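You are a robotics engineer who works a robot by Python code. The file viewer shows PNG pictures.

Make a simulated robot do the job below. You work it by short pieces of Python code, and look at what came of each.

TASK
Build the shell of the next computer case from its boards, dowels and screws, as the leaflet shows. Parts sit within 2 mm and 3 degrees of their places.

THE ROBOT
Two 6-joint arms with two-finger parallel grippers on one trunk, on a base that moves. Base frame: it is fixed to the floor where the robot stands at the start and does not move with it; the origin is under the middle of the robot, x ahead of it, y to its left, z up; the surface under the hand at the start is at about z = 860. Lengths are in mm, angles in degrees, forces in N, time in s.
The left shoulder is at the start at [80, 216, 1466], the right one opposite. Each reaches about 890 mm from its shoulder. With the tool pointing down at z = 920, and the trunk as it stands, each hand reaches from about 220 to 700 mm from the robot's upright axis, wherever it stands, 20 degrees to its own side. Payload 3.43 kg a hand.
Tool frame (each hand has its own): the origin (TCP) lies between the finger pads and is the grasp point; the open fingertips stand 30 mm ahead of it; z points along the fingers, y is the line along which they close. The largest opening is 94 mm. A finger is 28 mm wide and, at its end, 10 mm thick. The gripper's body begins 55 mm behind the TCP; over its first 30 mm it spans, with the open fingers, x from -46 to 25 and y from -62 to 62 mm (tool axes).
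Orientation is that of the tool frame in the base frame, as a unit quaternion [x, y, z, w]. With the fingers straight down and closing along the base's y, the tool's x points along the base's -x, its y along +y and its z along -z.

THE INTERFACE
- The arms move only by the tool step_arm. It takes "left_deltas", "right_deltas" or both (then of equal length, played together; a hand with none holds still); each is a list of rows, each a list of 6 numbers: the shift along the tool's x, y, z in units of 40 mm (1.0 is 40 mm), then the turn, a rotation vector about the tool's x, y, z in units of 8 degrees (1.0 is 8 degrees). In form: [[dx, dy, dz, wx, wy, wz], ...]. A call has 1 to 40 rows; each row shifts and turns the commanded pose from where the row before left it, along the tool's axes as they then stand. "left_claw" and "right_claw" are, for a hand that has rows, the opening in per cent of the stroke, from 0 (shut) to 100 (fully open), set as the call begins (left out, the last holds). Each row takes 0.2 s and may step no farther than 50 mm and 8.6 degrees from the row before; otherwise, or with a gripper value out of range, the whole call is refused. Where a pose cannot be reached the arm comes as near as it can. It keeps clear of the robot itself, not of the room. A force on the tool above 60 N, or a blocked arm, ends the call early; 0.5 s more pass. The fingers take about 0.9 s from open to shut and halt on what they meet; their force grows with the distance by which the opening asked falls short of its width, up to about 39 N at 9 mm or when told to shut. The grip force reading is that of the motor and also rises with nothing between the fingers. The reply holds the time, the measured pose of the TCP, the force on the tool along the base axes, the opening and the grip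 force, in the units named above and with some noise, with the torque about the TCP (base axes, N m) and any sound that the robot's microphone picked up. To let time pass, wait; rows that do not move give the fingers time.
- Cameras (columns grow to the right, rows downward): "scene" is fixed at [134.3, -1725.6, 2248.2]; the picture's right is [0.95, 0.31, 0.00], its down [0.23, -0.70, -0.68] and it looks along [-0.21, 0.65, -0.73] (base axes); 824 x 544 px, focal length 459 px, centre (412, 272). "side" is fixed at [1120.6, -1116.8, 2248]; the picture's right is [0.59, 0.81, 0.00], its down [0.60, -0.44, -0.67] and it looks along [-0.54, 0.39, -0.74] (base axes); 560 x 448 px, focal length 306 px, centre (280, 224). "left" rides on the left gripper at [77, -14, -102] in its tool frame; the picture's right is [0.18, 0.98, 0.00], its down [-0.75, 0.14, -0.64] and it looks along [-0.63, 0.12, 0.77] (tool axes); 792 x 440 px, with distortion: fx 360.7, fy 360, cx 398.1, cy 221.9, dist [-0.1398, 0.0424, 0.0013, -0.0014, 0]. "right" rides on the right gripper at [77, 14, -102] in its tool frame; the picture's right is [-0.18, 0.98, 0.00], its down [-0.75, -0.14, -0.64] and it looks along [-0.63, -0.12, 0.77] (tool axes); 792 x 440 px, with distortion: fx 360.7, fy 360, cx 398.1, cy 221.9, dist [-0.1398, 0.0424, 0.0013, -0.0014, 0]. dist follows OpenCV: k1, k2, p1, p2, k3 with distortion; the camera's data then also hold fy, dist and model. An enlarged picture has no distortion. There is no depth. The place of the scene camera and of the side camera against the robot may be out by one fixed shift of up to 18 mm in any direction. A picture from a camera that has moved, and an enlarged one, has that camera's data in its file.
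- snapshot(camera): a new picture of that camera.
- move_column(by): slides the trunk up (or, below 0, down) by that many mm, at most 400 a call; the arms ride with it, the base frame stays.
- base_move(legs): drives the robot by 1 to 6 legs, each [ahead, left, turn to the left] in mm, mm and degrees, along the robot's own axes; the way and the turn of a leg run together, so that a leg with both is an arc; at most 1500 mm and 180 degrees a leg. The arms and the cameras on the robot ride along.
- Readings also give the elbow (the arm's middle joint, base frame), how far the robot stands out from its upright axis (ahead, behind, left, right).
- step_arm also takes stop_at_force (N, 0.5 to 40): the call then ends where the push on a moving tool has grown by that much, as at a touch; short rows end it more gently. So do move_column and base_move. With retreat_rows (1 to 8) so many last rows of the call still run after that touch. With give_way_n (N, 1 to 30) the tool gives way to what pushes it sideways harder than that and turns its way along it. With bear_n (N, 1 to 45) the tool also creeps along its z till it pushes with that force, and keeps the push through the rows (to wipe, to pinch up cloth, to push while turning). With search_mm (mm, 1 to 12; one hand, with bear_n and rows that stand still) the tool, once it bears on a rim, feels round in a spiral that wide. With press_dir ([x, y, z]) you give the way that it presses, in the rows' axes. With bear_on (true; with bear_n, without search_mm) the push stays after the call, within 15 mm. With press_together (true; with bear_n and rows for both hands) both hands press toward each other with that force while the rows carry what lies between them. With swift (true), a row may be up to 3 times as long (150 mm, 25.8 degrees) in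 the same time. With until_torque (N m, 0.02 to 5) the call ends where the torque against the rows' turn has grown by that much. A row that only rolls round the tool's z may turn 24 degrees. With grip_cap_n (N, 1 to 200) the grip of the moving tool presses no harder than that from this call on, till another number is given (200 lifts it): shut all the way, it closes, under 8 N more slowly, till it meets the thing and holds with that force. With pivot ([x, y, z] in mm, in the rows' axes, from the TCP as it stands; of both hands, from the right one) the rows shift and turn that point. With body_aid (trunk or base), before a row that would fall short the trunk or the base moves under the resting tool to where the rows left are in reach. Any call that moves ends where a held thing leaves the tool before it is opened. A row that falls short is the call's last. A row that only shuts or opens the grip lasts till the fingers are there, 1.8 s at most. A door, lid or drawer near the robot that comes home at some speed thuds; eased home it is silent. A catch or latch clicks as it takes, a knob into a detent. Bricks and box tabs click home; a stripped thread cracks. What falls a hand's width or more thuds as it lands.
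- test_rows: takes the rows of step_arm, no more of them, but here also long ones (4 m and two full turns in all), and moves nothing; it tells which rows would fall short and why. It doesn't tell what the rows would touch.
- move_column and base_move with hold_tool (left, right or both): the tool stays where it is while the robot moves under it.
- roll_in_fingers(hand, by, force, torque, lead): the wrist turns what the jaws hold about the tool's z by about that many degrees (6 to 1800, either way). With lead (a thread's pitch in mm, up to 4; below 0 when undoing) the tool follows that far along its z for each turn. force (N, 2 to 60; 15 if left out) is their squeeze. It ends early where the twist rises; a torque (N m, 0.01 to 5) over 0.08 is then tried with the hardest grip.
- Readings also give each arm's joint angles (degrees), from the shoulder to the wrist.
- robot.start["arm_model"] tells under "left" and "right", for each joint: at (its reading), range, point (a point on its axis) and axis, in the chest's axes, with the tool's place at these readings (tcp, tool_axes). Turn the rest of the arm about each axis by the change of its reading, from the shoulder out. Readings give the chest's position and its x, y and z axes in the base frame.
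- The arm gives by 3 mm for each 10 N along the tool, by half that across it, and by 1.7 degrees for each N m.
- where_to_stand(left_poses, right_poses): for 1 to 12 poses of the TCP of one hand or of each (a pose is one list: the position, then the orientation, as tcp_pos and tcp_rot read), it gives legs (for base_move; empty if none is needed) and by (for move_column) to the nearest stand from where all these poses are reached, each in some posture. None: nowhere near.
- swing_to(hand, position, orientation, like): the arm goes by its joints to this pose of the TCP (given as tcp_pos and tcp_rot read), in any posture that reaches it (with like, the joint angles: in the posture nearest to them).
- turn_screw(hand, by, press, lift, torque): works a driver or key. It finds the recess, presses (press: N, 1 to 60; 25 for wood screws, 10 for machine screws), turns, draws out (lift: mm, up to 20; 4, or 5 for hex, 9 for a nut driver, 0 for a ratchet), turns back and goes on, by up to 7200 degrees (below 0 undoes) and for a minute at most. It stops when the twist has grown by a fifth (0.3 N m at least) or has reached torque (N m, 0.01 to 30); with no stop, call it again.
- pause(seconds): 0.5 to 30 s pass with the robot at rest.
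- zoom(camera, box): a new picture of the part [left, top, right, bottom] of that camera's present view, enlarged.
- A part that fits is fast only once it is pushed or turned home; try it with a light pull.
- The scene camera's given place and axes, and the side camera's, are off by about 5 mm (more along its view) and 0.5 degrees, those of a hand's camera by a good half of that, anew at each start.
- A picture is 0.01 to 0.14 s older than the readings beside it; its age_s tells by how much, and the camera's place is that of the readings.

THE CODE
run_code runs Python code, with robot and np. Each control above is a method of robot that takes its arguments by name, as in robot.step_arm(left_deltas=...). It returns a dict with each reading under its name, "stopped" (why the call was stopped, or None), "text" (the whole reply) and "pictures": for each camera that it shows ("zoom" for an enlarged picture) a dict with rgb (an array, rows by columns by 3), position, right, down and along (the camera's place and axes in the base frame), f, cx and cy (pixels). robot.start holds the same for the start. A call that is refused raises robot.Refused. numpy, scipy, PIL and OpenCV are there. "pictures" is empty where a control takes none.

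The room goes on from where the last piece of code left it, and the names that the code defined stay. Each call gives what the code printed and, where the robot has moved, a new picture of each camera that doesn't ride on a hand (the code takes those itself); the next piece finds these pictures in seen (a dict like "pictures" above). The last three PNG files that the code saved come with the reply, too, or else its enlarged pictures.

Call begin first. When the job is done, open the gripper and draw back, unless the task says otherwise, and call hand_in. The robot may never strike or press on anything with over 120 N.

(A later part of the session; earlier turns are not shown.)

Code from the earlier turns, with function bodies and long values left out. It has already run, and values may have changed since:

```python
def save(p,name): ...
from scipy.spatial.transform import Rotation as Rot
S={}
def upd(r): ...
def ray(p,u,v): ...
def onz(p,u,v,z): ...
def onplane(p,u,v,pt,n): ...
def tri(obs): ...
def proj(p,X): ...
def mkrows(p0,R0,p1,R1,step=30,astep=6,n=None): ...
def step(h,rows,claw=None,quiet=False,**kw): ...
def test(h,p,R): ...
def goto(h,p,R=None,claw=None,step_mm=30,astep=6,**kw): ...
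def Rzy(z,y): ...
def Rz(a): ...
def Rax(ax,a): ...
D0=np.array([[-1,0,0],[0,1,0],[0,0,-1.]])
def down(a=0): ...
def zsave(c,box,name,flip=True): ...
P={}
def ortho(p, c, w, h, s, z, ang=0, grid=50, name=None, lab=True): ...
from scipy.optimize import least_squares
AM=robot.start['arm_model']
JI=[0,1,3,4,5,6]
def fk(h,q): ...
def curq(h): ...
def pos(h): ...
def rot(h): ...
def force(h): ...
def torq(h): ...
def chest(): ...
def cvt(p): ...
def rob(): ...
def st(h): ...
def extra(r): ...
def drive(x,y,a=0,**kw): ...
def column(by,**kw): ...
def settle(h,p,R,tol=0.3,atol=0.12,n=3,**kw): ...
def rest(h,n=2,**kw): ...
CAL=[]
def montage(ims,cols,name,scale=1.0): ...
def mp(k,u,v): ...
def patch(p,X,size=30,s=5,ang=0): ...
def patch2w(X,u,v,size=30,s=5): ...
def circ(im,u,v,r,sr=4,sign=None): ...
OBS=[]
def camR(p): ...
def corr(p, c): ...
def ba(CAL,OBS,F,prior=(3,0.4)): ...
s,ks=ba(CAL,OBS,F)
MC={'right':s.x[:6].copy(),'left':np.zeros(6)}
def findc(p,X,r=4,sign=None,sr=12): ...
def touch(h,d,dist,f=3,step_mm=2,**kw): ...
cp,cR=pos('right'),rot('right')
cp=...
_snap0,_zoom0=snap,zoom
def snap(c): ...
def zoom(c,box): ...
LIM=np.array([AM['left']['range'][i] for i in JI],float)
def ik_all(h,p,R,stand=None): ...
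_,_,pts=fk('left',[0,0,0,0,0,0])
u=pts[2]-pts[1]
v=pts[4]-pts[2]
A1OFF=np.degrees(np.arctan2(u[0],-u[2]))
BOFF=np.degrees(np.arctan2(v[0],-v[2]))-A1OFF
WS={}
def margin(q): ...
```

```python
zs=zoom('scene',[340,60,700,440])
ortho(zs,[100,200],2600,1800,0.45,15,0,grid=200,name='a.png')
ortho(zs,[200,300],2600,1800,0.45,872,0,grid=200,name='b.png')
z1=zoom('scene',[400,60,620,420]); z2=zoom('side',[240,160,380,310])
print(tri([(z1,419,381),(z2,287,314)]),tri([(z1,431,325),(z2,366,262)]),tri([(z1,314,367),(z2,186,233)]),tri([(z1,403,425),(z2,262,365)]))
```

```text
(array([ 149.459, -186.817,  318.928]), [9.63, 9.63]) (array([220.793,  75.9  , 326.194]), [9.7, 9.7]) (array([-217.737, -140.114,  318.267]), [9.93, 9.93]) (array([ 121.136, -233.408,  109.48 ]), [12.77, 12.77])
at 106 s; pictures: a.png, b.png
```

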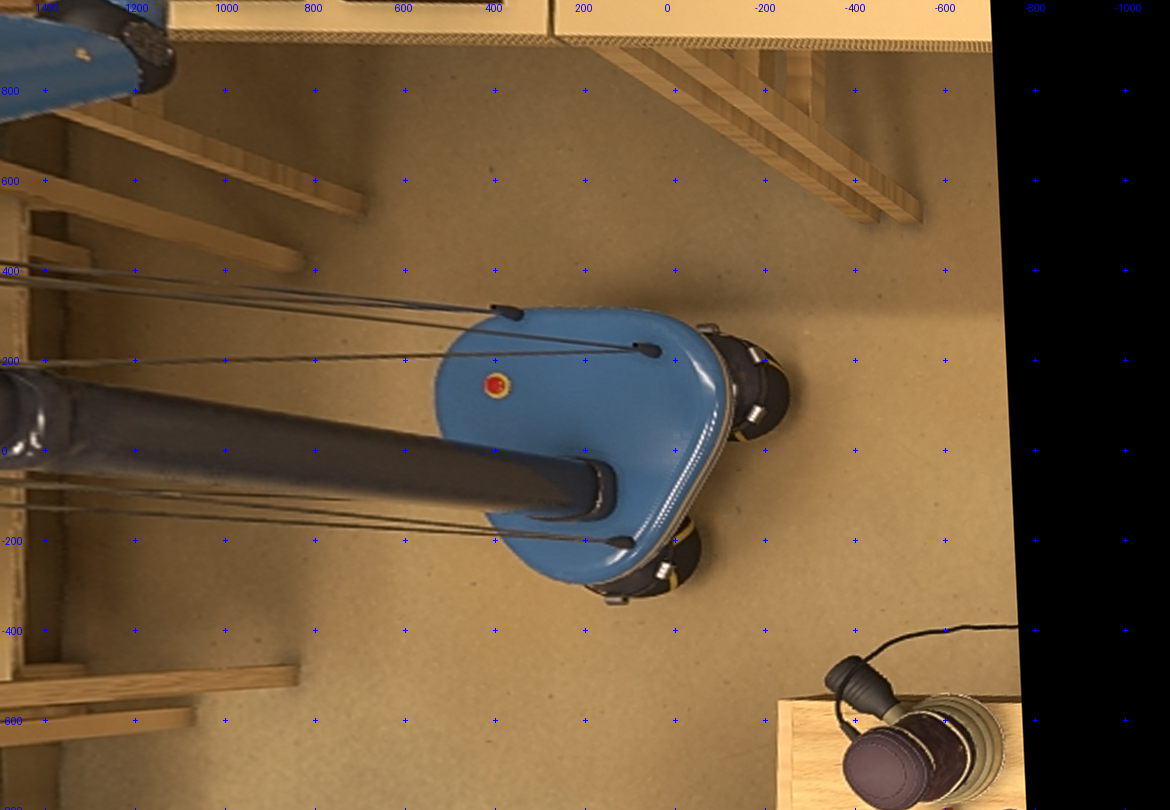

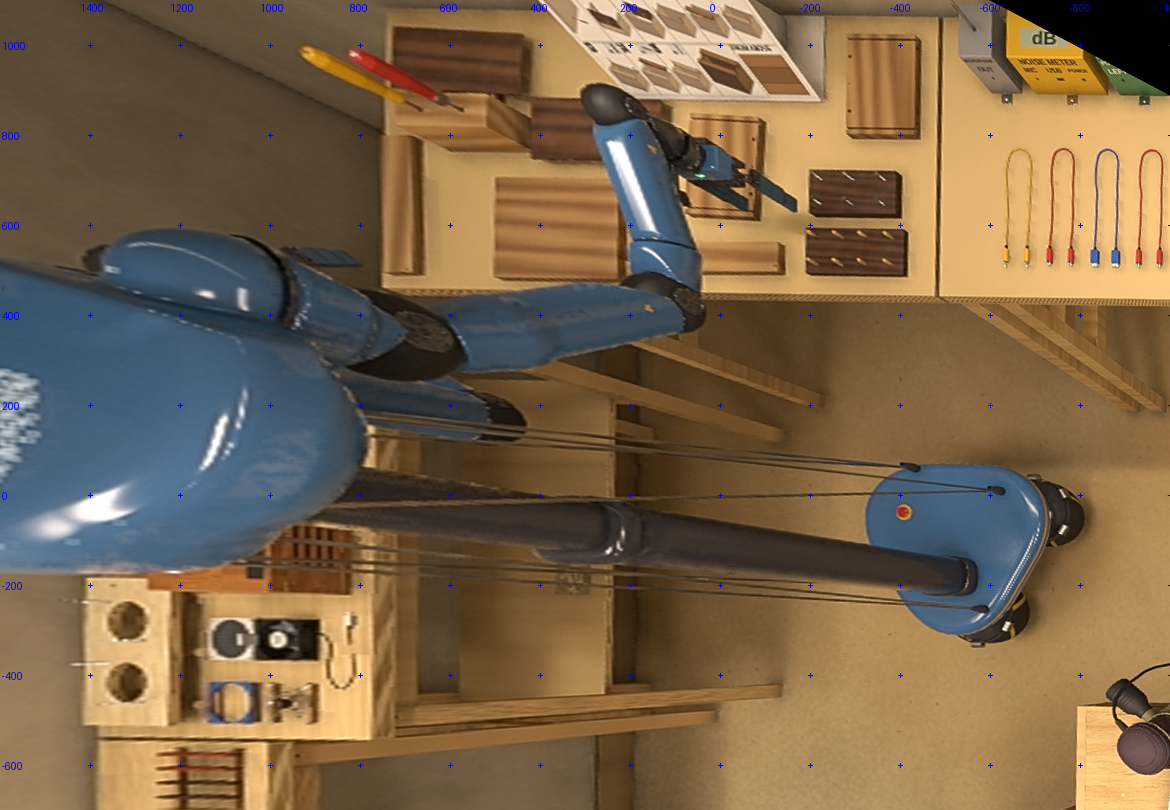

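```python
def reach(h,p,R,stand=None,q0=None):
    qs=[q for q in ik_all(h,p,R,stand) if margin(q)>0]
    if not qs: return None
    q0=curq(h) if q0 is None else q0
    return min(qs,key=lambda q:np.abs(q-q0).sum())
def pathok(h,p,R,p0=None,R0=None,q0=None,stand=None,verbose=False):
    p0=pos(h) if p0 is None else np.array(p0,float); R0=rot(h) if R0 is None else R0; q=curq(h) if q0 is None else q0
    rv=Rot.from_matrix(R0.T@R).as_rotvec(); n=max(2,int(max(np.linalg.norm(p-p0)/10,np.degrees(np.linalg.norm(rv))/2)))
    mm=999
    for t in np.linspace(0,1,n+1)[1:]:
        qs=ik_all(h,p0+(np.array(p)-p0)*t,R0@Rot.from_rotvec(rv*t).as_matrix(),stand)
        if not qs: return False,f'stretched at {t:.2f}',q
        q2=min(qs,key=lambda x:np.abs((x-q+180)%360-180).sum())
        if abs(q2[4])>6 and np.abs(q2-q).max()>45: return False,f'jump at {t:.2f} {q.round()} {q2.round()}',q
        q=q2; mm=min(mm,margin(q))
        if mm<0.5: return False,f'limit at {t:.2f} {q.round()}',q
    return True,mm,q
class Stop(Exception): pass
def go(h,p,R=None,claw=None,v=30,w=6,fine=False,check=True,**kw):
    p=np.array(p,float); R=rot(h) if R is None else R
    if check:
        ok,m,q=pathok(h,p,R)
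        if not ok: raise Stop(f'{h} to {p}: {m}')
    r=goto(h,p,R,claw,v,w,**kw)
    if r['stopped'] and 'stop_at_force' not in kw: raise Stop(r['stopped'])
    if 'out of reach' in r['text']: raise Stop('out of reach')
    if fine: settle(h,p,R,tol=0.8 if fine is True else fine,atol=0.35,n=5)
    return r
go('right',[560,-200,1010],Rax([0,1,0],-15)@down(0))
go('left',[450,300,1020],Rax([0,1,0],-20)@down(10))
drive(180,-380,0)
print(st('left'));print(st('right'))
```

```text
drive None  [ 178.  -387.4   -0.9]
left p=[ 637.3 -100.  1018.2] z=[ 0.341 -0.009 -0.94 ] y=[-0.137  0.989 -0.059] F=[ 0.4  0.5 -0.5] T=[0.02 0.01 0.  ] w=93.8 g=0.0 J=[  15.    1.  127.    6. -109.   -3.]
right p=[ 734.5 -604.2 1007.3] z=[ 0.253 -0.008 -0.967] y=[ 0.026  1.    -0.001] F=[ 0.3  0.4 -0.5] T=[-0.01 -0.02  0.  ] w=93.8 g=0.0 J=[  -1.   17.  105.   -0. -107.    1.]
at 113 s; pictures: scene, side
```

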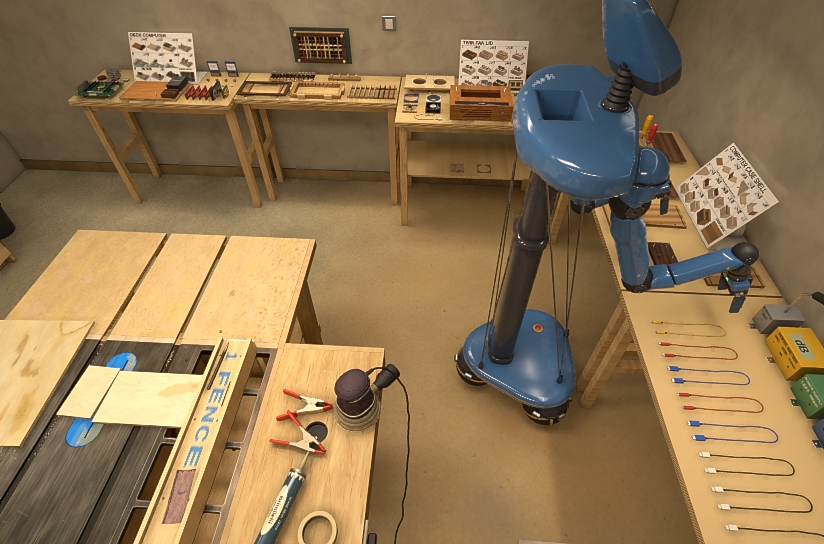

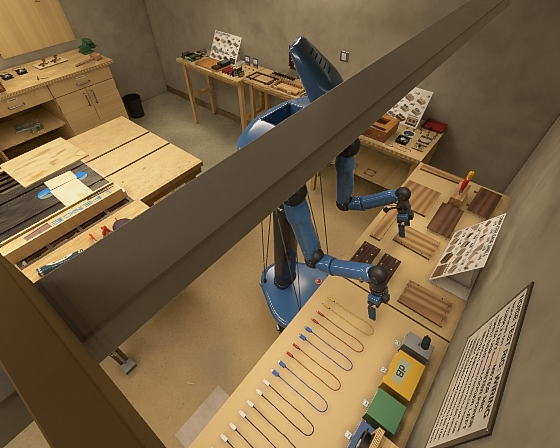

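```python
column(70)
CALL=[]
views=[([650,-240,1000],down(0)),([650,-240,1000],down(45)),([660,-240,1000],down(90)),([660,-260,1000],down(135)),([650,-250,980],down(80)),([630,-230,1000],down(-10)),([630,-220,1000],down(-50)),([650,-220,1000],down(-90)),([680,-220,1000],down(-130)),([650,-240,960],down(-60)),([600,-250,980],Rax([0,1,0],-25)@down(-10)),([640,-300,980],Rax([1,0,0],25)@down(20)),([640,-200,980],Rax([1,0,0],-25)@down(-20))]
for p,R in views:
    try: go('left',p,R,w=8)
    except Stop as e: print(e); continue
    rest('left',3); CALL.append(_snap0('left'))
FP={k:(s.x[6+3*i:9+3*i].copy(),0) for i,k in enumerate(ks)}
FP['s5']=(np.array([631.5,-369.3,896.6]),0)
ims=[]
for k in ['s1','s2','s3','s4','s5','hA1','hA2']:
    for p in CALL: ims.append(patch(p,FP[k][0],30,4))
montage(ims,len(CALL),'a.png')
```

```text
col None  1475.9
at 147 s; pictures: scene, side, a.png
```

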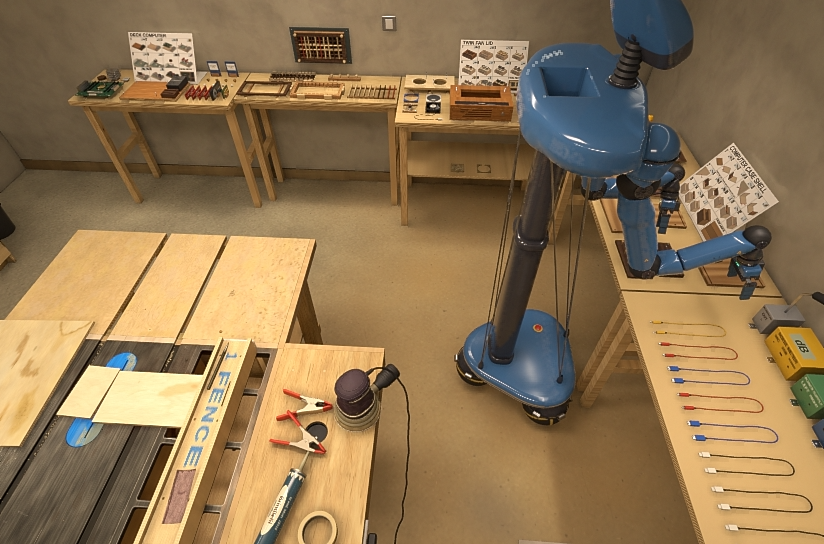

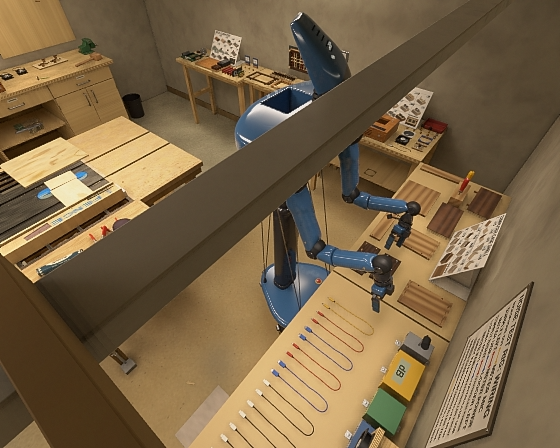

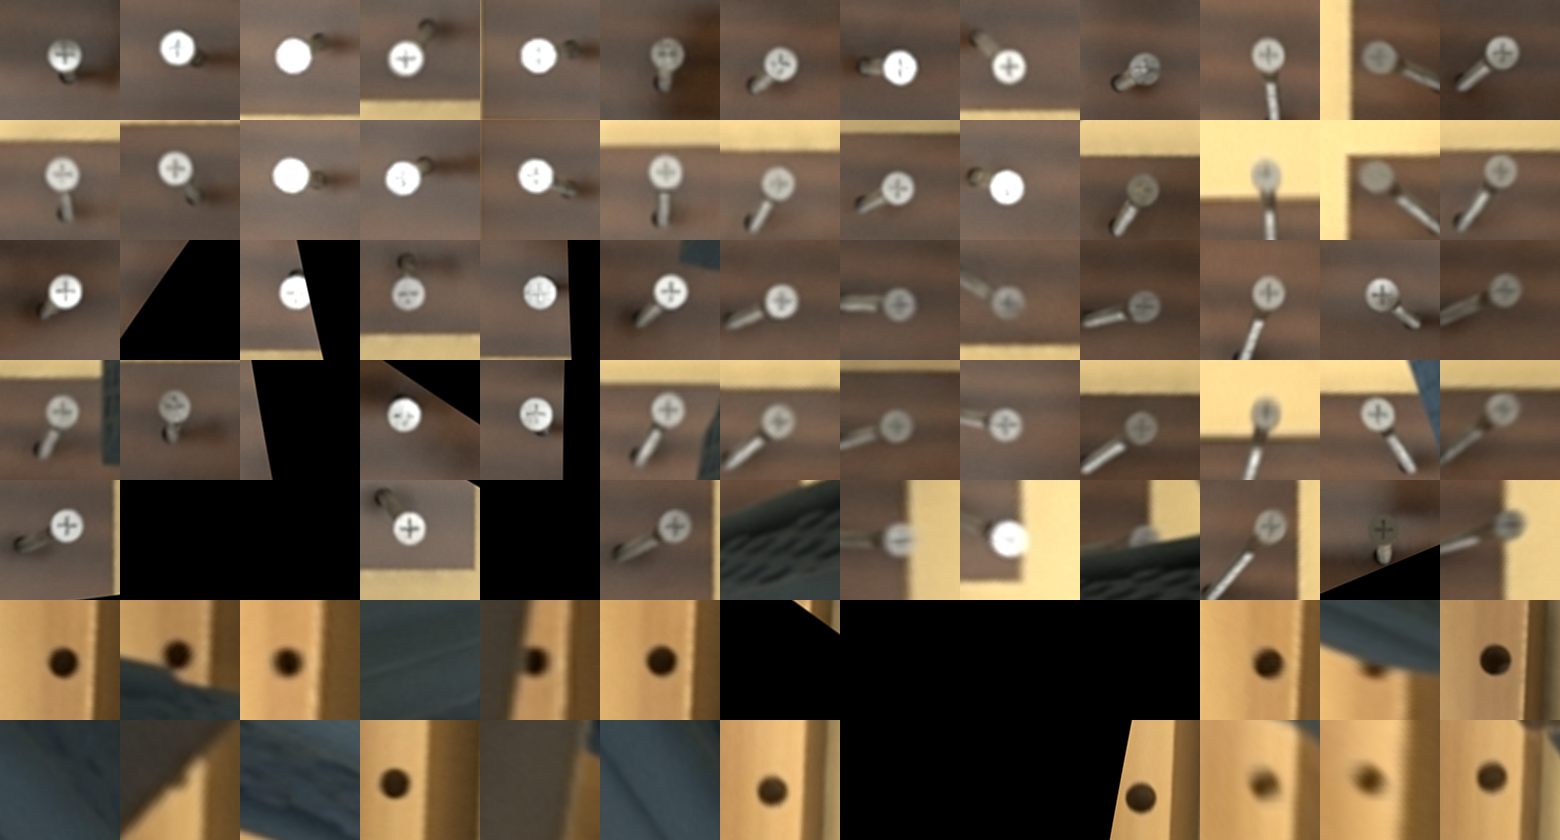

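```python
manL={'s1':[(65,55),(177,47),(293,56),(406,59),(538,56),(667,54),(780,64),(899,67),(1009,66),(1144,68),(1268,55),(1379,57),(1502,52)],
's2':[(62,174),(175,168),(291,175),(403,178),(535,175),(665,172),(778,184),(897,188),(1006,187),(1142,189),None,(1376,177),(1500,171)],
's3':[(65,291),None,None,(408,294),(540,292),(671,291),(781,301),(899,304),(1008,302),(1144,306),(1268,293),(1382,294),(1505,290)],
's4':[(62,412),(174,407),None,(404,414),(536,414),(668,410),(778,421),(896,426),(1005,424),(1141,427),None,(1377,413),(1502,409)],
's5':[(66,525),None,None,(409,528),None,(675,525),None,None,None,None,(1270,526),None,None],
'hA1':[(63,662),(177,655),(287,662),None,None,(661,661),None,None,None,None,(1268,663),None,(1495,659)],
'hA2':[None,None,None,(395,783),None,None,(772,790),None,None,(1141,797),(1265,786),None,(1491,777)]}
OBSL=[]
for i,k in enumerate(manL):
    for j,m in enumerate(manL[k]):
        if m is None: continue
        x,q=circ(patch(CALL[j],FP[k][0],30,4),m[0]-120*j,m[1]-120*i,15.5,1.5)
        OBSL.append((k,j,proj(CALL[j],patch2w(FP[k][0],x[0],x[1],30,4))[0]))
go('left',[600,0,1030],Rax([0,1,0],-15)@down(0))
CAL2=[]
views=[([660,-330,1000],down(0)),([660,-330,980],down(50)),([660,-300,970],down(95)),([690,-300,1000],down(140)),([650,-300,960],down(20)),([650,-290,990],down(-45)),([660,-260,980],down(-90)),([700,-260,1000],down(-140)),([620,-300,980],Rax([0,1,0],-25)@down(0)),([650,-330,980],Rax([1,0,0],25)@down(50)),([650,-260,990],Rax([1,0,0],-20)@down(-50))]
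for p,R in views:
    try: go('right',p,R,w=8)
    except Stop as e: print(e); continue
    rest('right',3); CAL2.append(_snap0('right'))
ims=[]
for k in ['s1','s2','s3','s4','s5','hA1','hA2','hB1']:
    for p in CAL2: ims.append(patch(corr(p,MC['right']),FP[k][0],30,4))
montage(ims,len(CAL2),'a.png')
```

```text
right to [ 700. -260. 1000.]: limit at 0.88 [-39.  35.  62.   0. -97. 172.]
at 180 s; pictures: scene, side, a.png
```

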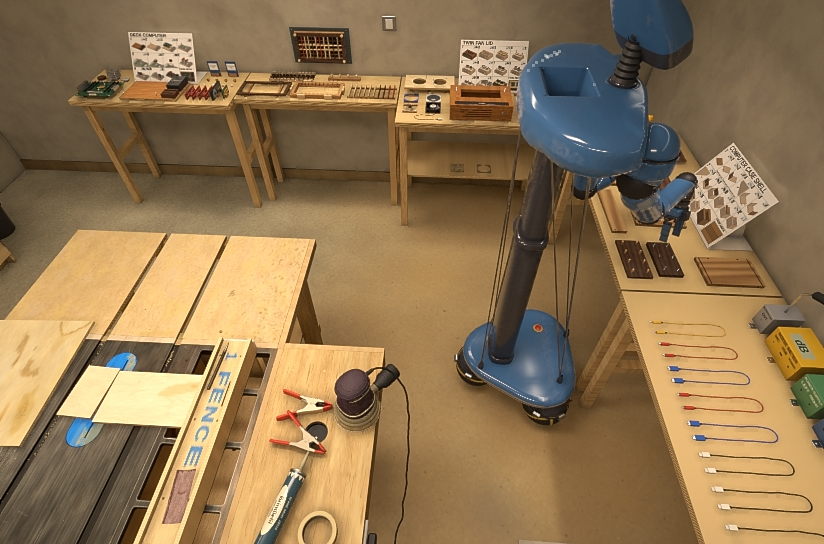

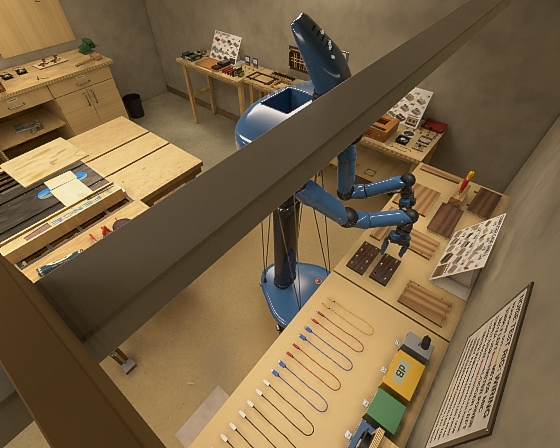

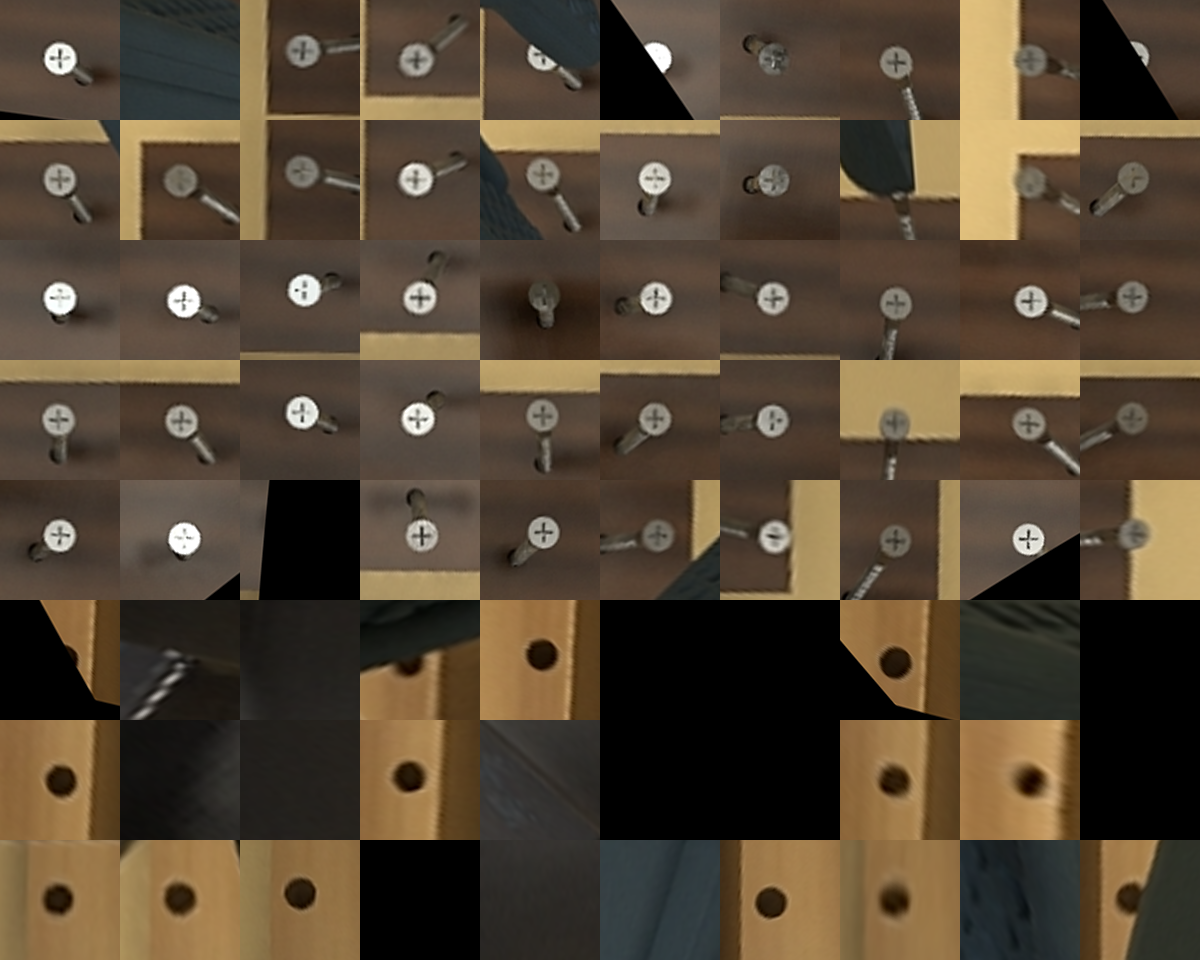

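```python
manR={'s1':[(60,58),None,(302,50),(416,60),None,None,(774,59),(896,62),(1031,60),None],
's2':[(59,179),(180,180),(302,171),(415,179),(542,174),(654,178),(773,180),None,None,(1132,178)],
's3':[(60,298),(184,301),(304,290),(420,297),(544,296),(656,298),(773,298),(896,303),(1031,301),(1132,297)],
's4':[(58,420),(181,421),(302,412),(418,419),(542,416),(654,418),(772,421),None,(1029,423),(1131,418)],
's5':[(60,535),(184,538),None,(421,535),(543,532),(658,536),(774,536),(895,540),(1028,539),None],
'hA1':[None,None,None,None,(541,654),None,None,(895,662),None,None],
'hA2':[(61,780),None,None,(408,776),None,None,None,(894,781),(1029,780),None],
'hB1':[(58,899),(180,899),(300,893),None,None,None,(771,902),(894,901),None,None]}
OBS2=[]
for i,k in enumerate(manR):
    for j,m in enumerate(manR[k]):
        if m is None: continue
        c=corr(CAL2[j],MC['right'])
        x,q=circ(patch(c,FP[k][0],30,4),m[0]-120*j,m[1]-120*i,15.5,1.5)
        OBS2.append((k,j,proj(c,patch2w(FP[k][0],x[0],x[1],30,4))[0]))
ALLV=[('right',p) for p in CAL]+[('right',p) for p in CAL2]+[('left',p) for p in CALL]
ALLO=OBS+[(k,j+len(CAL),uv) for k,j,uv in OBS2]+[(k,j+len(CAL)+len(CAL2),uv) for k,j,uv in OBSL]
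nv=len(ALLV); nk=len(ks)
byv={j:[(ks.index(k),uv) for k,jj,uv in ALLO if jj==j] for j in range(nv)}
def res(x):
    r=[];X=x[12:12+3*nk].reshape(-1,3);E=x[12+3*nk:].reshape(-1,6)
    for j,(h,p) in enumerate(ALLV):
        c=corr(p,(x[:6] if h=='right' else x[6:12])+E[j])
        if byv[j]: r+=list(((proj(c,X[[i for i,_ in byv[j]]])-np.array([u for _,u in byv[j]]))/0.25).ravel())
    return np.concatenate([r,(E/np.array([.5,.5,.5,.1,.1,.1])).ravel(),x[:12]/np.array([3,3,5,.4,.4,.4]*2)])
x0=np.concatenate([MC['right'],np.zeros(6)]+[FP[k][0] for k in ks]+[np.zeros(6*nv)])
s2=least_squares(res,x0,loss='soft_l1',max_nfev=15); sdv=np.sqrt(np.diag(np.linalg.inv(s2.jac.T@s2.jac)))
print(s2.x[:6],sdv[:6]);print(s2.x[6:12],sdv[6:12])
for i,k in enumerate(ks): print(k,s2.x[12+3*i:15+3*i].round(2),sdv[12+3*i:15+3*i].round(2))
E=s2.x[12+3*nk:].reshape(-1,6); print(E.std(0),np.sqrt(np.mean(s2.fun[:2*len(ALLO)]**2))*0.25)
```

```text
[ 1.421 -0.382 -5.292  0.116  0.112  0.616] [0.326 0.556 0.845 0.057 0.091 0.098]
[ 2.246 -0.33  -0.045  0.041 -0.25   0.401] [0.402 0.601 0.853 0.081 0.109 0.102]
hA1 [655.3  -74.74 876.32] [0.42 0.68 0.81]
hA2 [775.01 -81.12 876.52] [0.63 0.7  0.82]
hB1 [ 839.18 -290.29  876.42] [0.75 0.46 0.84]
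s1 [ 634.22 -228.97  896.46] [0.19 0.19 0.74]
s2 [ 689.12 -229.44  896.45] [0.21 0.2  0.75]
s3 [ 633.32 -299.1   896.47] [0.22 0.25 0.74]
s4 [ 688.48 -299.54  896.41] [0.24 0.26 0.74]
s5 [ 632.83 -369.14  896.4 ] [0.33 0.46 0.75]
[0.56  0.369 0.633 0.082 0.09  0.037] 0.16403713070399265
at 180 s; pictures: none, as the robot has not moved
```

```python
MC={'right':s2.x[:6].copy(),'left':s2.x[6:12].copy()}
ZT=860.3; ZB=876.3
go('right',[720,-400,1030],down(0)); go('right',[830,-400,1050],down(5)); rest('right',3)
P['B1']=snap('right'); ortho(P['B1'],[880,-380],330,300,3.5,ZB,0,grid=20,name='a.png')
go('right',[790,-470,1000],down(60)); go('right',[830,-480,980],down(80)); rest('right',3)
P['B2']=snap('right'); save(P['B2'],'b.png')
```

```text
at 189 s; pictures: scene, side, a.png, b.png
```

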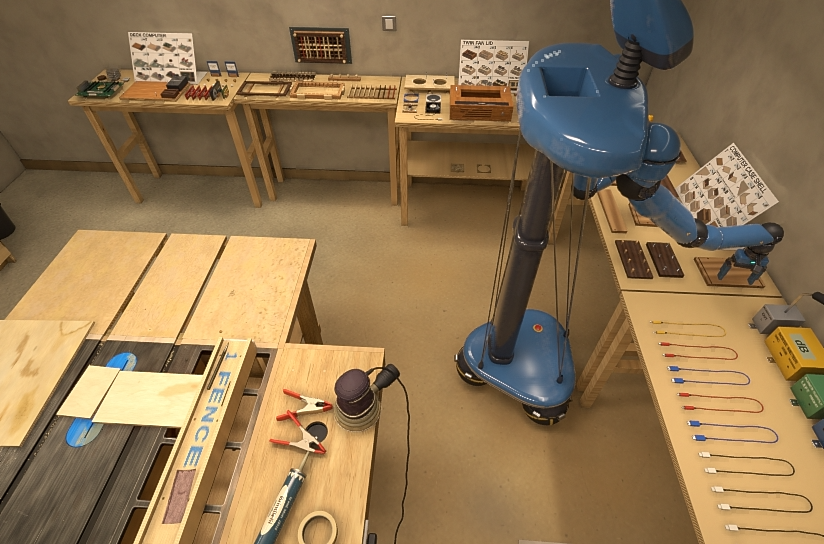

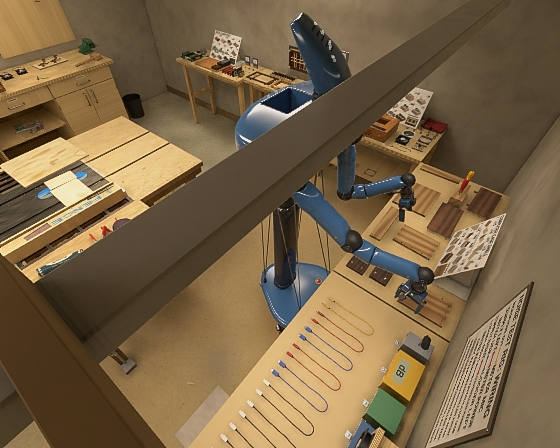

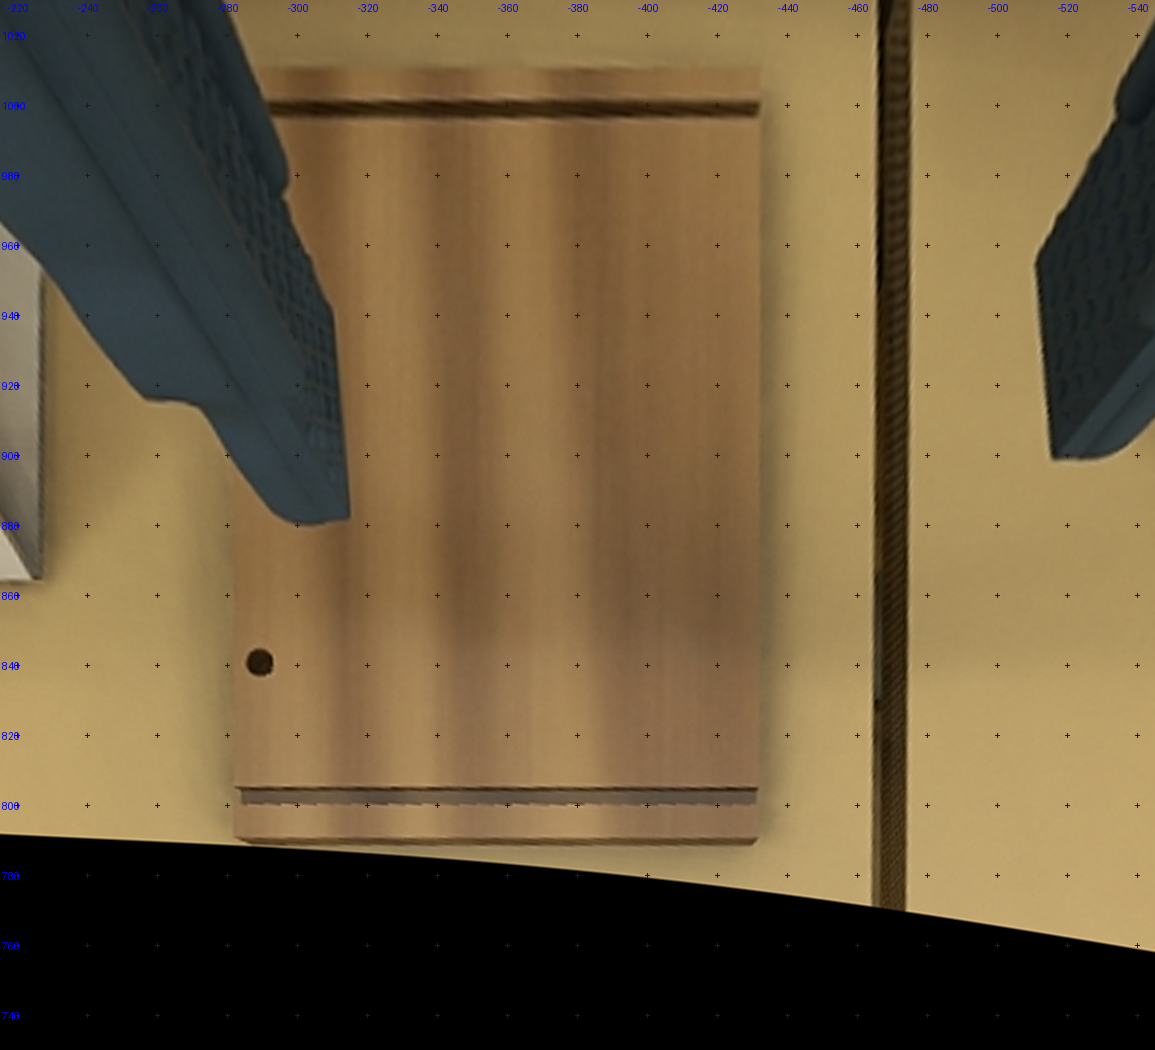

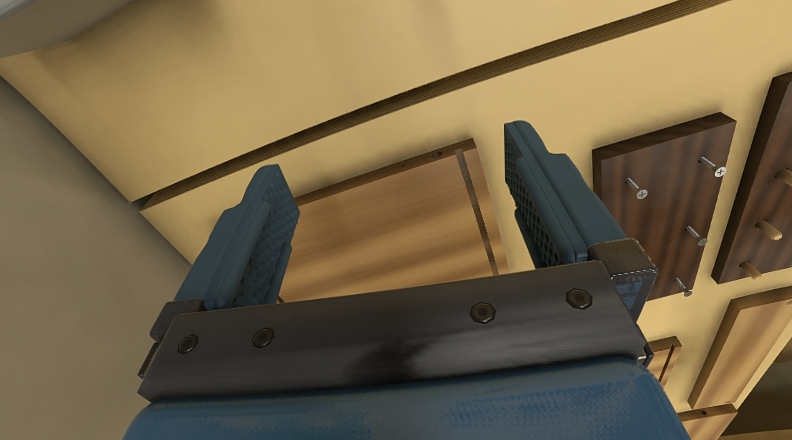

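```python
go('right',[720,-420,1000],down(30)); go('right',[530,-330,1000],Rax([0,1,0],-3)@down(0)); rest('right',3)
P['D1']=snap('right'); 
go('right',[560,-400,960],down(80)); rest('right',3); P['D2']=snap('right')
go('right',[640,-300,950],down(165)); rest('right',3); P['D3']=snap('right')
ortho(P['D1'],[590,-300],300,260,3.5,893,0,grid=20,name='a.png'); save(P['D2'],'b.png'); save(P['D3'],'c.png')
```

```text
at 202 s; pictures: scene, side, a.png, b.png, c.png
```

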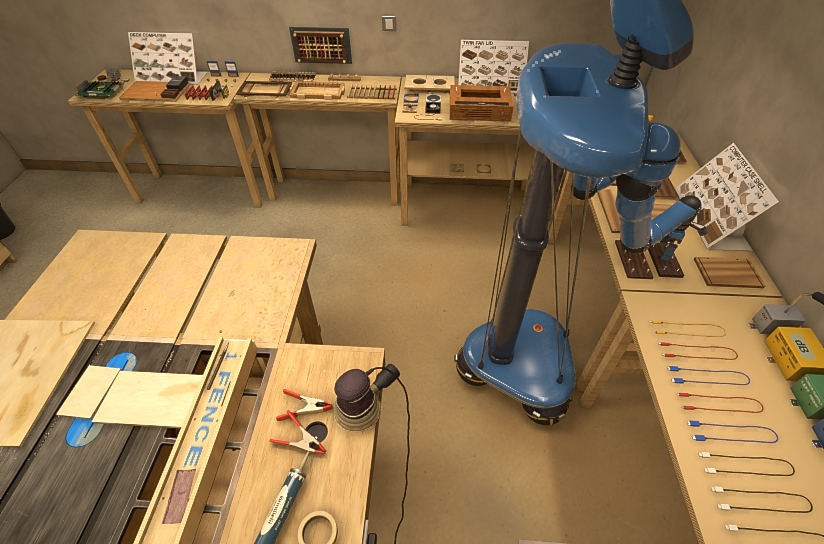

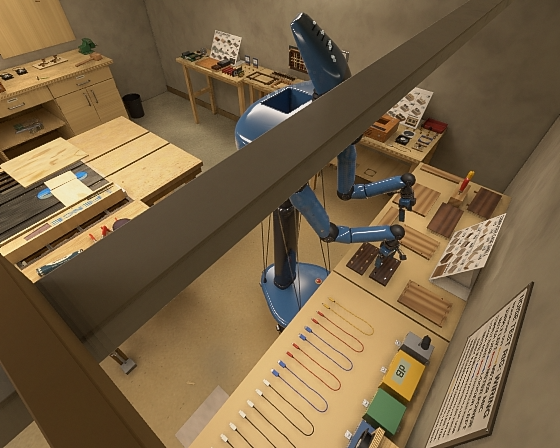

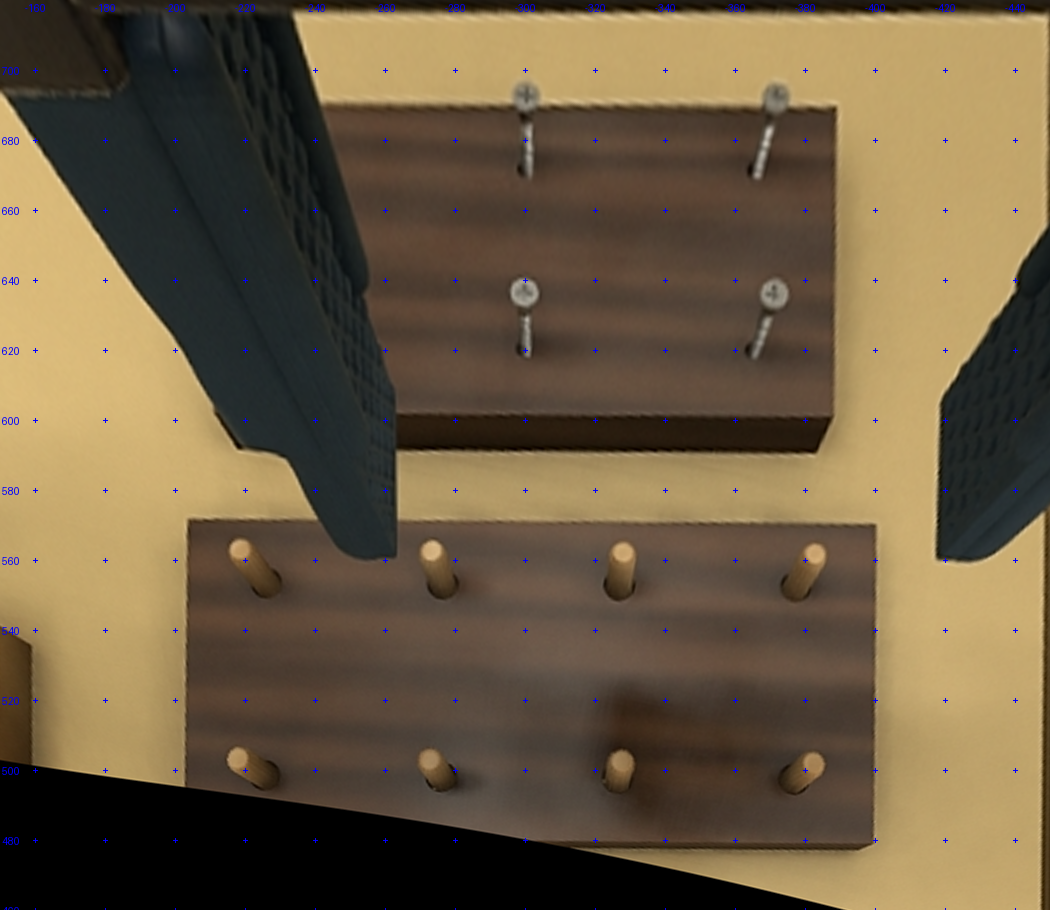

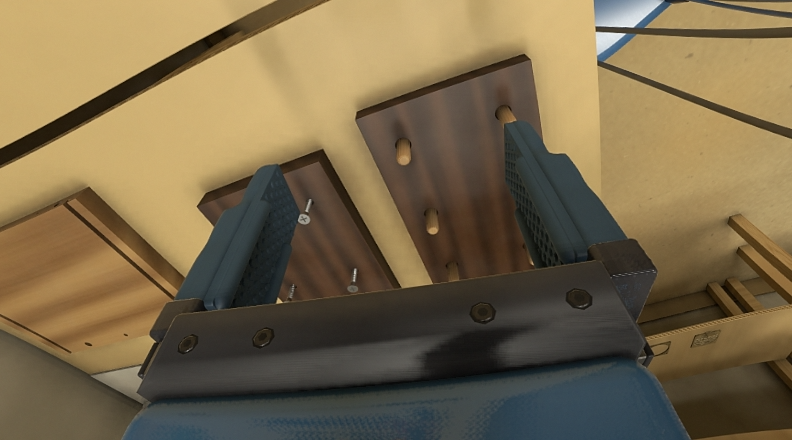

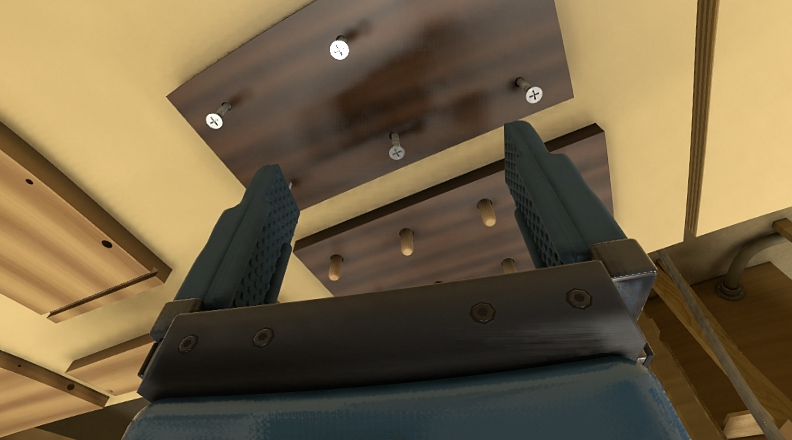

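```python
def o2w(c,w,h,s,z,u,v,ang=0):
    f=np.array([np.cos(np.radians(ang)),np.sin(np.radians(ang))]); l=np.array([-f[1],f[0]])
    W,H=int(w*s),int(h*s); xy=np.array(c[:2])-(u-W/2)/s*l-(v-H/2)/s*f; return np.array([xy[0],xy[1],z])
def d1(u,v): return (P['D1'],*proj(P['D1'],o2w([590,-300],300,260,3.5,893,u,v))[0])
print('dowel',tri([d1(815,553),(P['D2'],404,159)]),tri([d1(623,552),(P['D2'],433,229),(P['D3'],488,220)]),tri([d1(432,550),(P['D3'],407,250)]),tri([d1(240,549),(P['D3'],334,276)]))
print('tray',tri([d1(876,524),(P['D2'],357,119),(P['D3'],603,132)]),tri([d1(189,519),(P['D3'],296,251)]),tri([d1(833,416),(P['D2'],325,162),(P['D3'],573,97)]))
print('screw',tri([d1(774,294),(P['D2'],304,218),(P['D3'],534,94)]),tri([d1(524,292),(P['D2'],354,287),(P['D3'],397,152)]))
zz=zoom('right',[290,180,530,300]); save(zz,'a.png')
```

```text
dowel (array([ 563.545, -383.419,  891.026]), [0.39, 0.39]) (array([ 564.62 , -327.487,  889.445]), [0.82, 0.44, 0.55]) (array([ 564.801, -272.79 ,  889.644]), [0.0, 0.0]) (array([ 564.924, -217.37 ,  889.742]), [0.25, 0.25])
tray (array([ 582.738, -407.774,  872.996]), [0.87, 0.34, 0.63]) (array([ 583.947, -194.374,  872.589]), [0.92, 0.92]) (array([ 612.618, -392.466,  877.277]), [1.13, 2.01, 1.43])
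screw (array([ 633.699, -369.979,  895.991]), [0.52, 0.41, 0.21]) (array([ 633.844, -299.74 ,  895.793]), [0.18, 0.31, 0.2])
at 202 s; pictures: a.png
```

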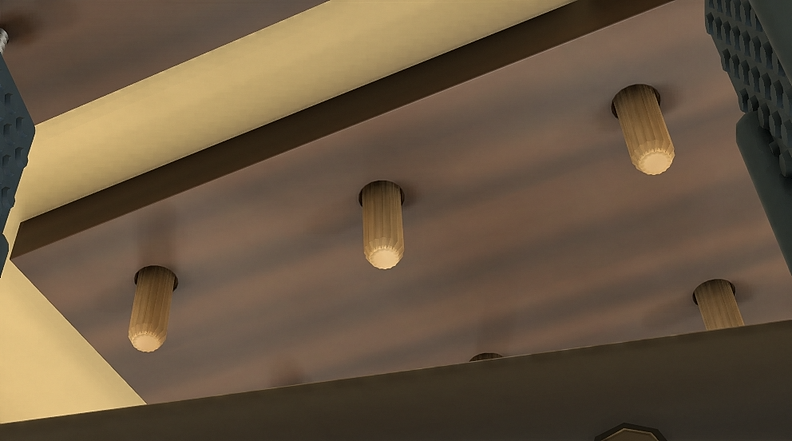

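```python
def rel(f,l,z): 
    r=rob(); return np.array([r[0],r[1],0])+Rz(r[2])@np.array([f,l,z])
def park(h,f=420,l=230,z=1100,tilt=25):
    sg=1 if h=='left' else -1
    go(h,rel(f,sg*l,z),Rz(rob()[2])@Rax([0,1,0],-tilt)@D0,w=8)
go('right',[620,-400,1020],down(60),w=8); park('right'); park('left')
drive(150,200,0)
go('right',[560,-20,1040],Rax([0,1,0],-3)@down(8)); rest('right',3); P['A1']=snap('right')
ortho(P['A1'],[640,0],500,420,2.5,ZB,0,grid=20,name='a.png')
go('right',[560,200,1060],Rax([0,1,0],-5)@down(8)) if False else None
print(st('right'))
```

```text
drive None  [146.5 196.6  -0.2]
Traceback (most recent call last):
  File "code31", line 9, in <module>
    go('right',[560,-20,1040],Rax([0,1,0],-3)@down(8)); rest('right',3); P['A1']=snap('right')
    ~~^^^^^^^^^^^^^^^^^^^^^^^^^^^^^^^^^^^^^^^^^^^^^^^^
  File "code24", line 24, in go
    if not ok: raise Stop(f'{h} to {p}: {m}')
               ^^^^^^^^^^^^^^^^^^^^^^^^^^^^^^
Stop: right to [ 560.  -20. 1040.]: limit at 0.73 [   1.   -2.  126.    1. -115.   -7.]
at 214 s; pictures: scene, side
```

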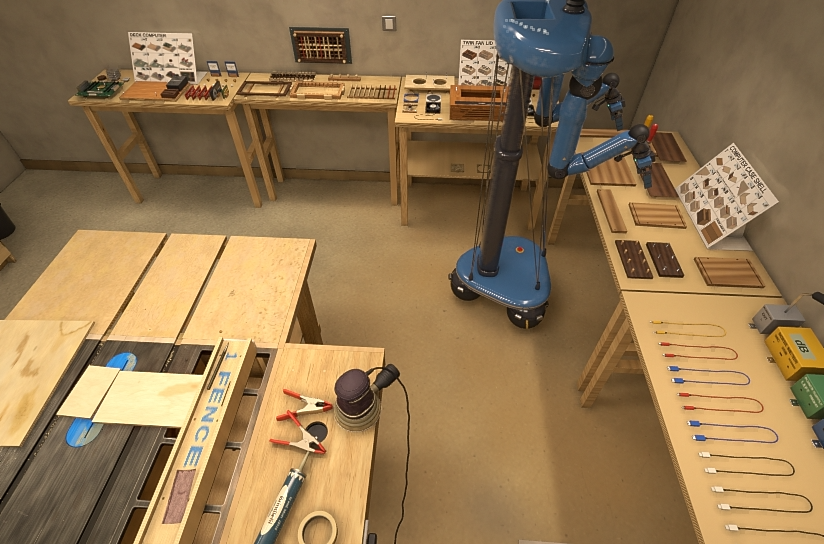

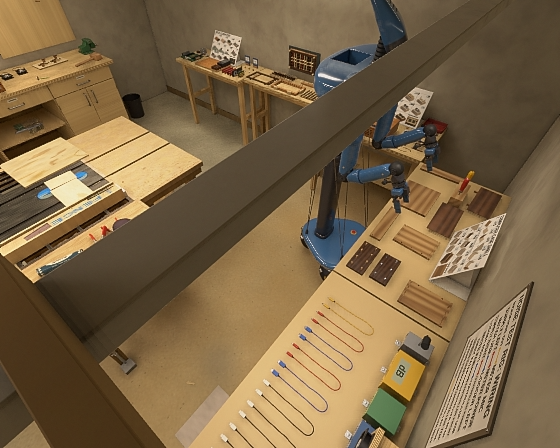

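```python
column(30); drive(30,250,0)
go('right',[500,0,1050],Rax([0,1,0],-2)@down(8)); rest('right',3); P['A1']=snap('right')
ortho(P['A1'],[620,0],460,400,2.5,ZB,0,grid=20,name='a.png')
go('left',[420,640,1130],Rax([0,1,0],-25)@down(10))
go('right',[510,300,1080],Rax([0,1,0],-4)@down(8)); rest('right',3); P['Base1']=snap('right')
ortho(P['Base1'],[620,330],460,400,2.5,ZB,0,grid=20,name='b.png')
go('left',[530,640,1070],Rax([0,1,0],-4)@down(-8)); rest('left',3); P['R2']=snap('left')
ortho(P['R2'],[650,620],360,440,2.5,ZB,0,grid=20,name='c.png')
```

```text
col None  1504.7
drive None  [ 26.7 252.7   0.1]
Traceback (most recent call last):
  File "code32", line 6, in <module>
    go('right',[510,300,1080],Rax([0,1,0],-4)@down(8)); rest('right',3); P['Base1']=snap('right')
    ~~^^^^^^^^^^^^^^^^^^^^^^^^^^^^^^^^^^^^^^^^^^^^^^^^
  File "code24", line 24, in go
    if not ok: raise Stop(f'{h} to {p}: {m}')
               ^^^^^^^^^^^^^^^^^^^^^^^^^^^^^^
Stop: right to [ 510.  300. 1080.]: limit at 0.30 [  -8.    9.  108.   -0. -115.    0.]
at 222 s; pictures: scene, side, a.png
```

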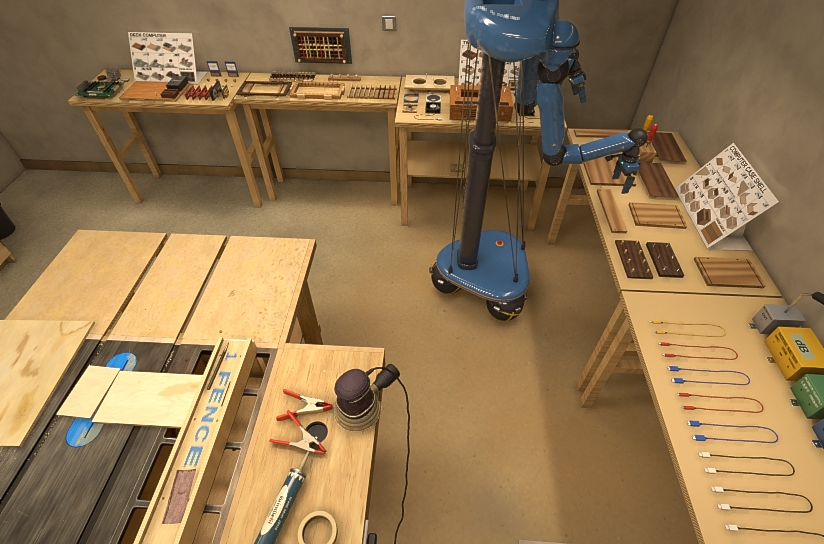

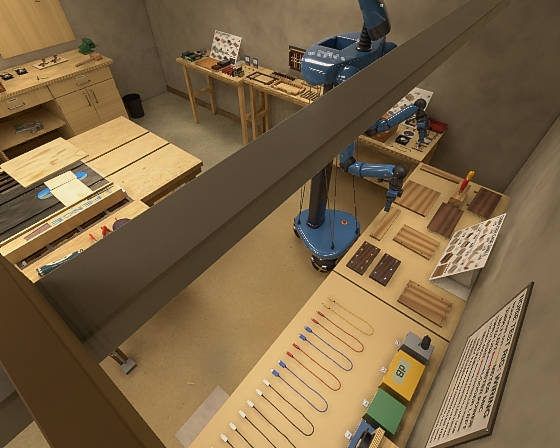

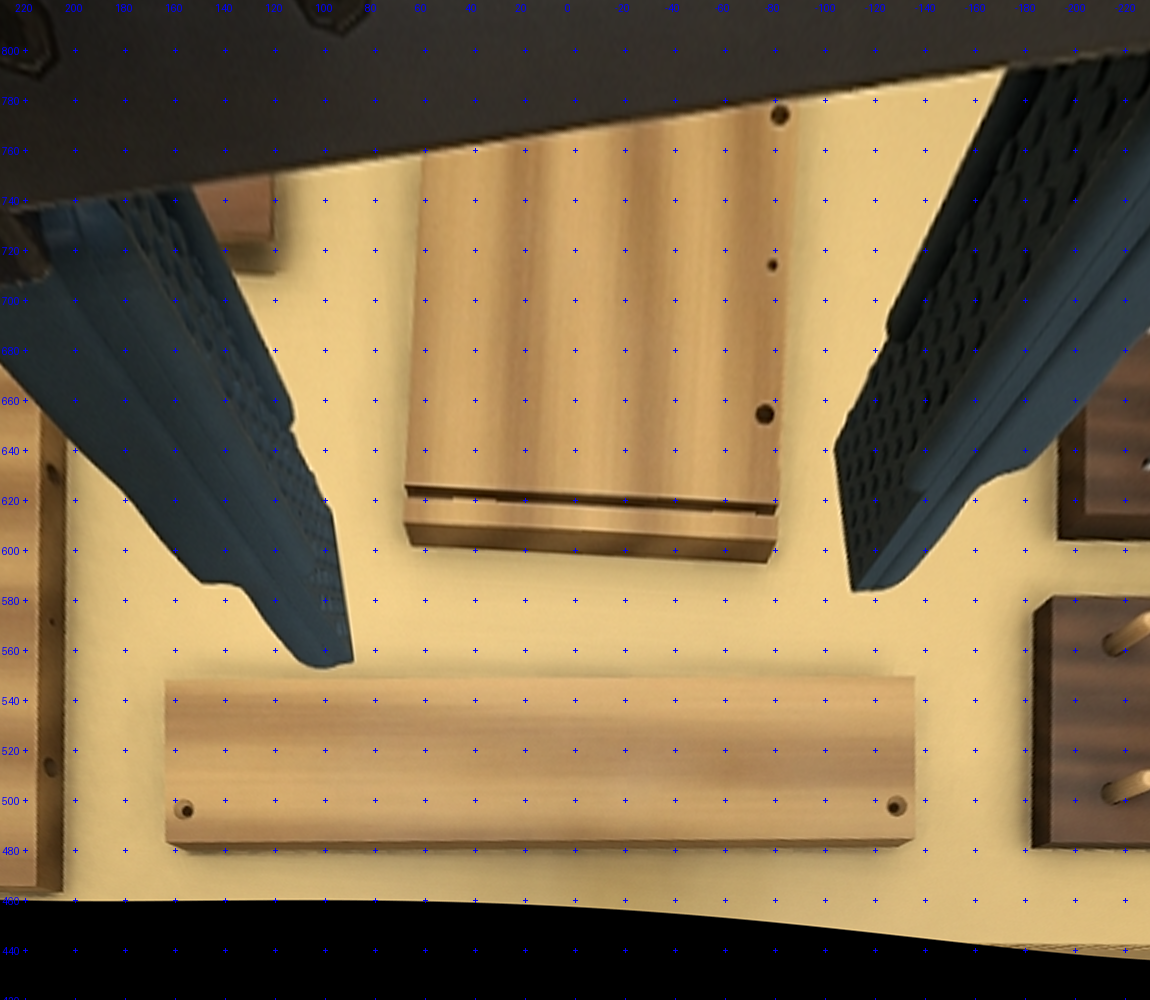

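```python
go('right',[490,340,1050],Rax([0,1,0],-5)@down(10)); rest('right',3); P['Base1']=snap('right')
ortho(P['Base1'],[600,340],400,360,2.5,ZB,0,grid=20,name='a.png')
go('left',[500,650,1050],Rax([0,1,0],-5)@down(-8)); rest('left',3); P['R2']=snap('left')
ortho(P['R2'],[650,620],360,440,2.5,ZB,0,grid=20,name='b.png')
go('right',[640,250,1050],Rax([0,1,0],-12)@down(12)); rest('right',3); P['P1']=snap('right'); save(P['P1'],'c.png')
```

```text
at 230 s; pictures: scene, side, a.png, b.png, c.png
```

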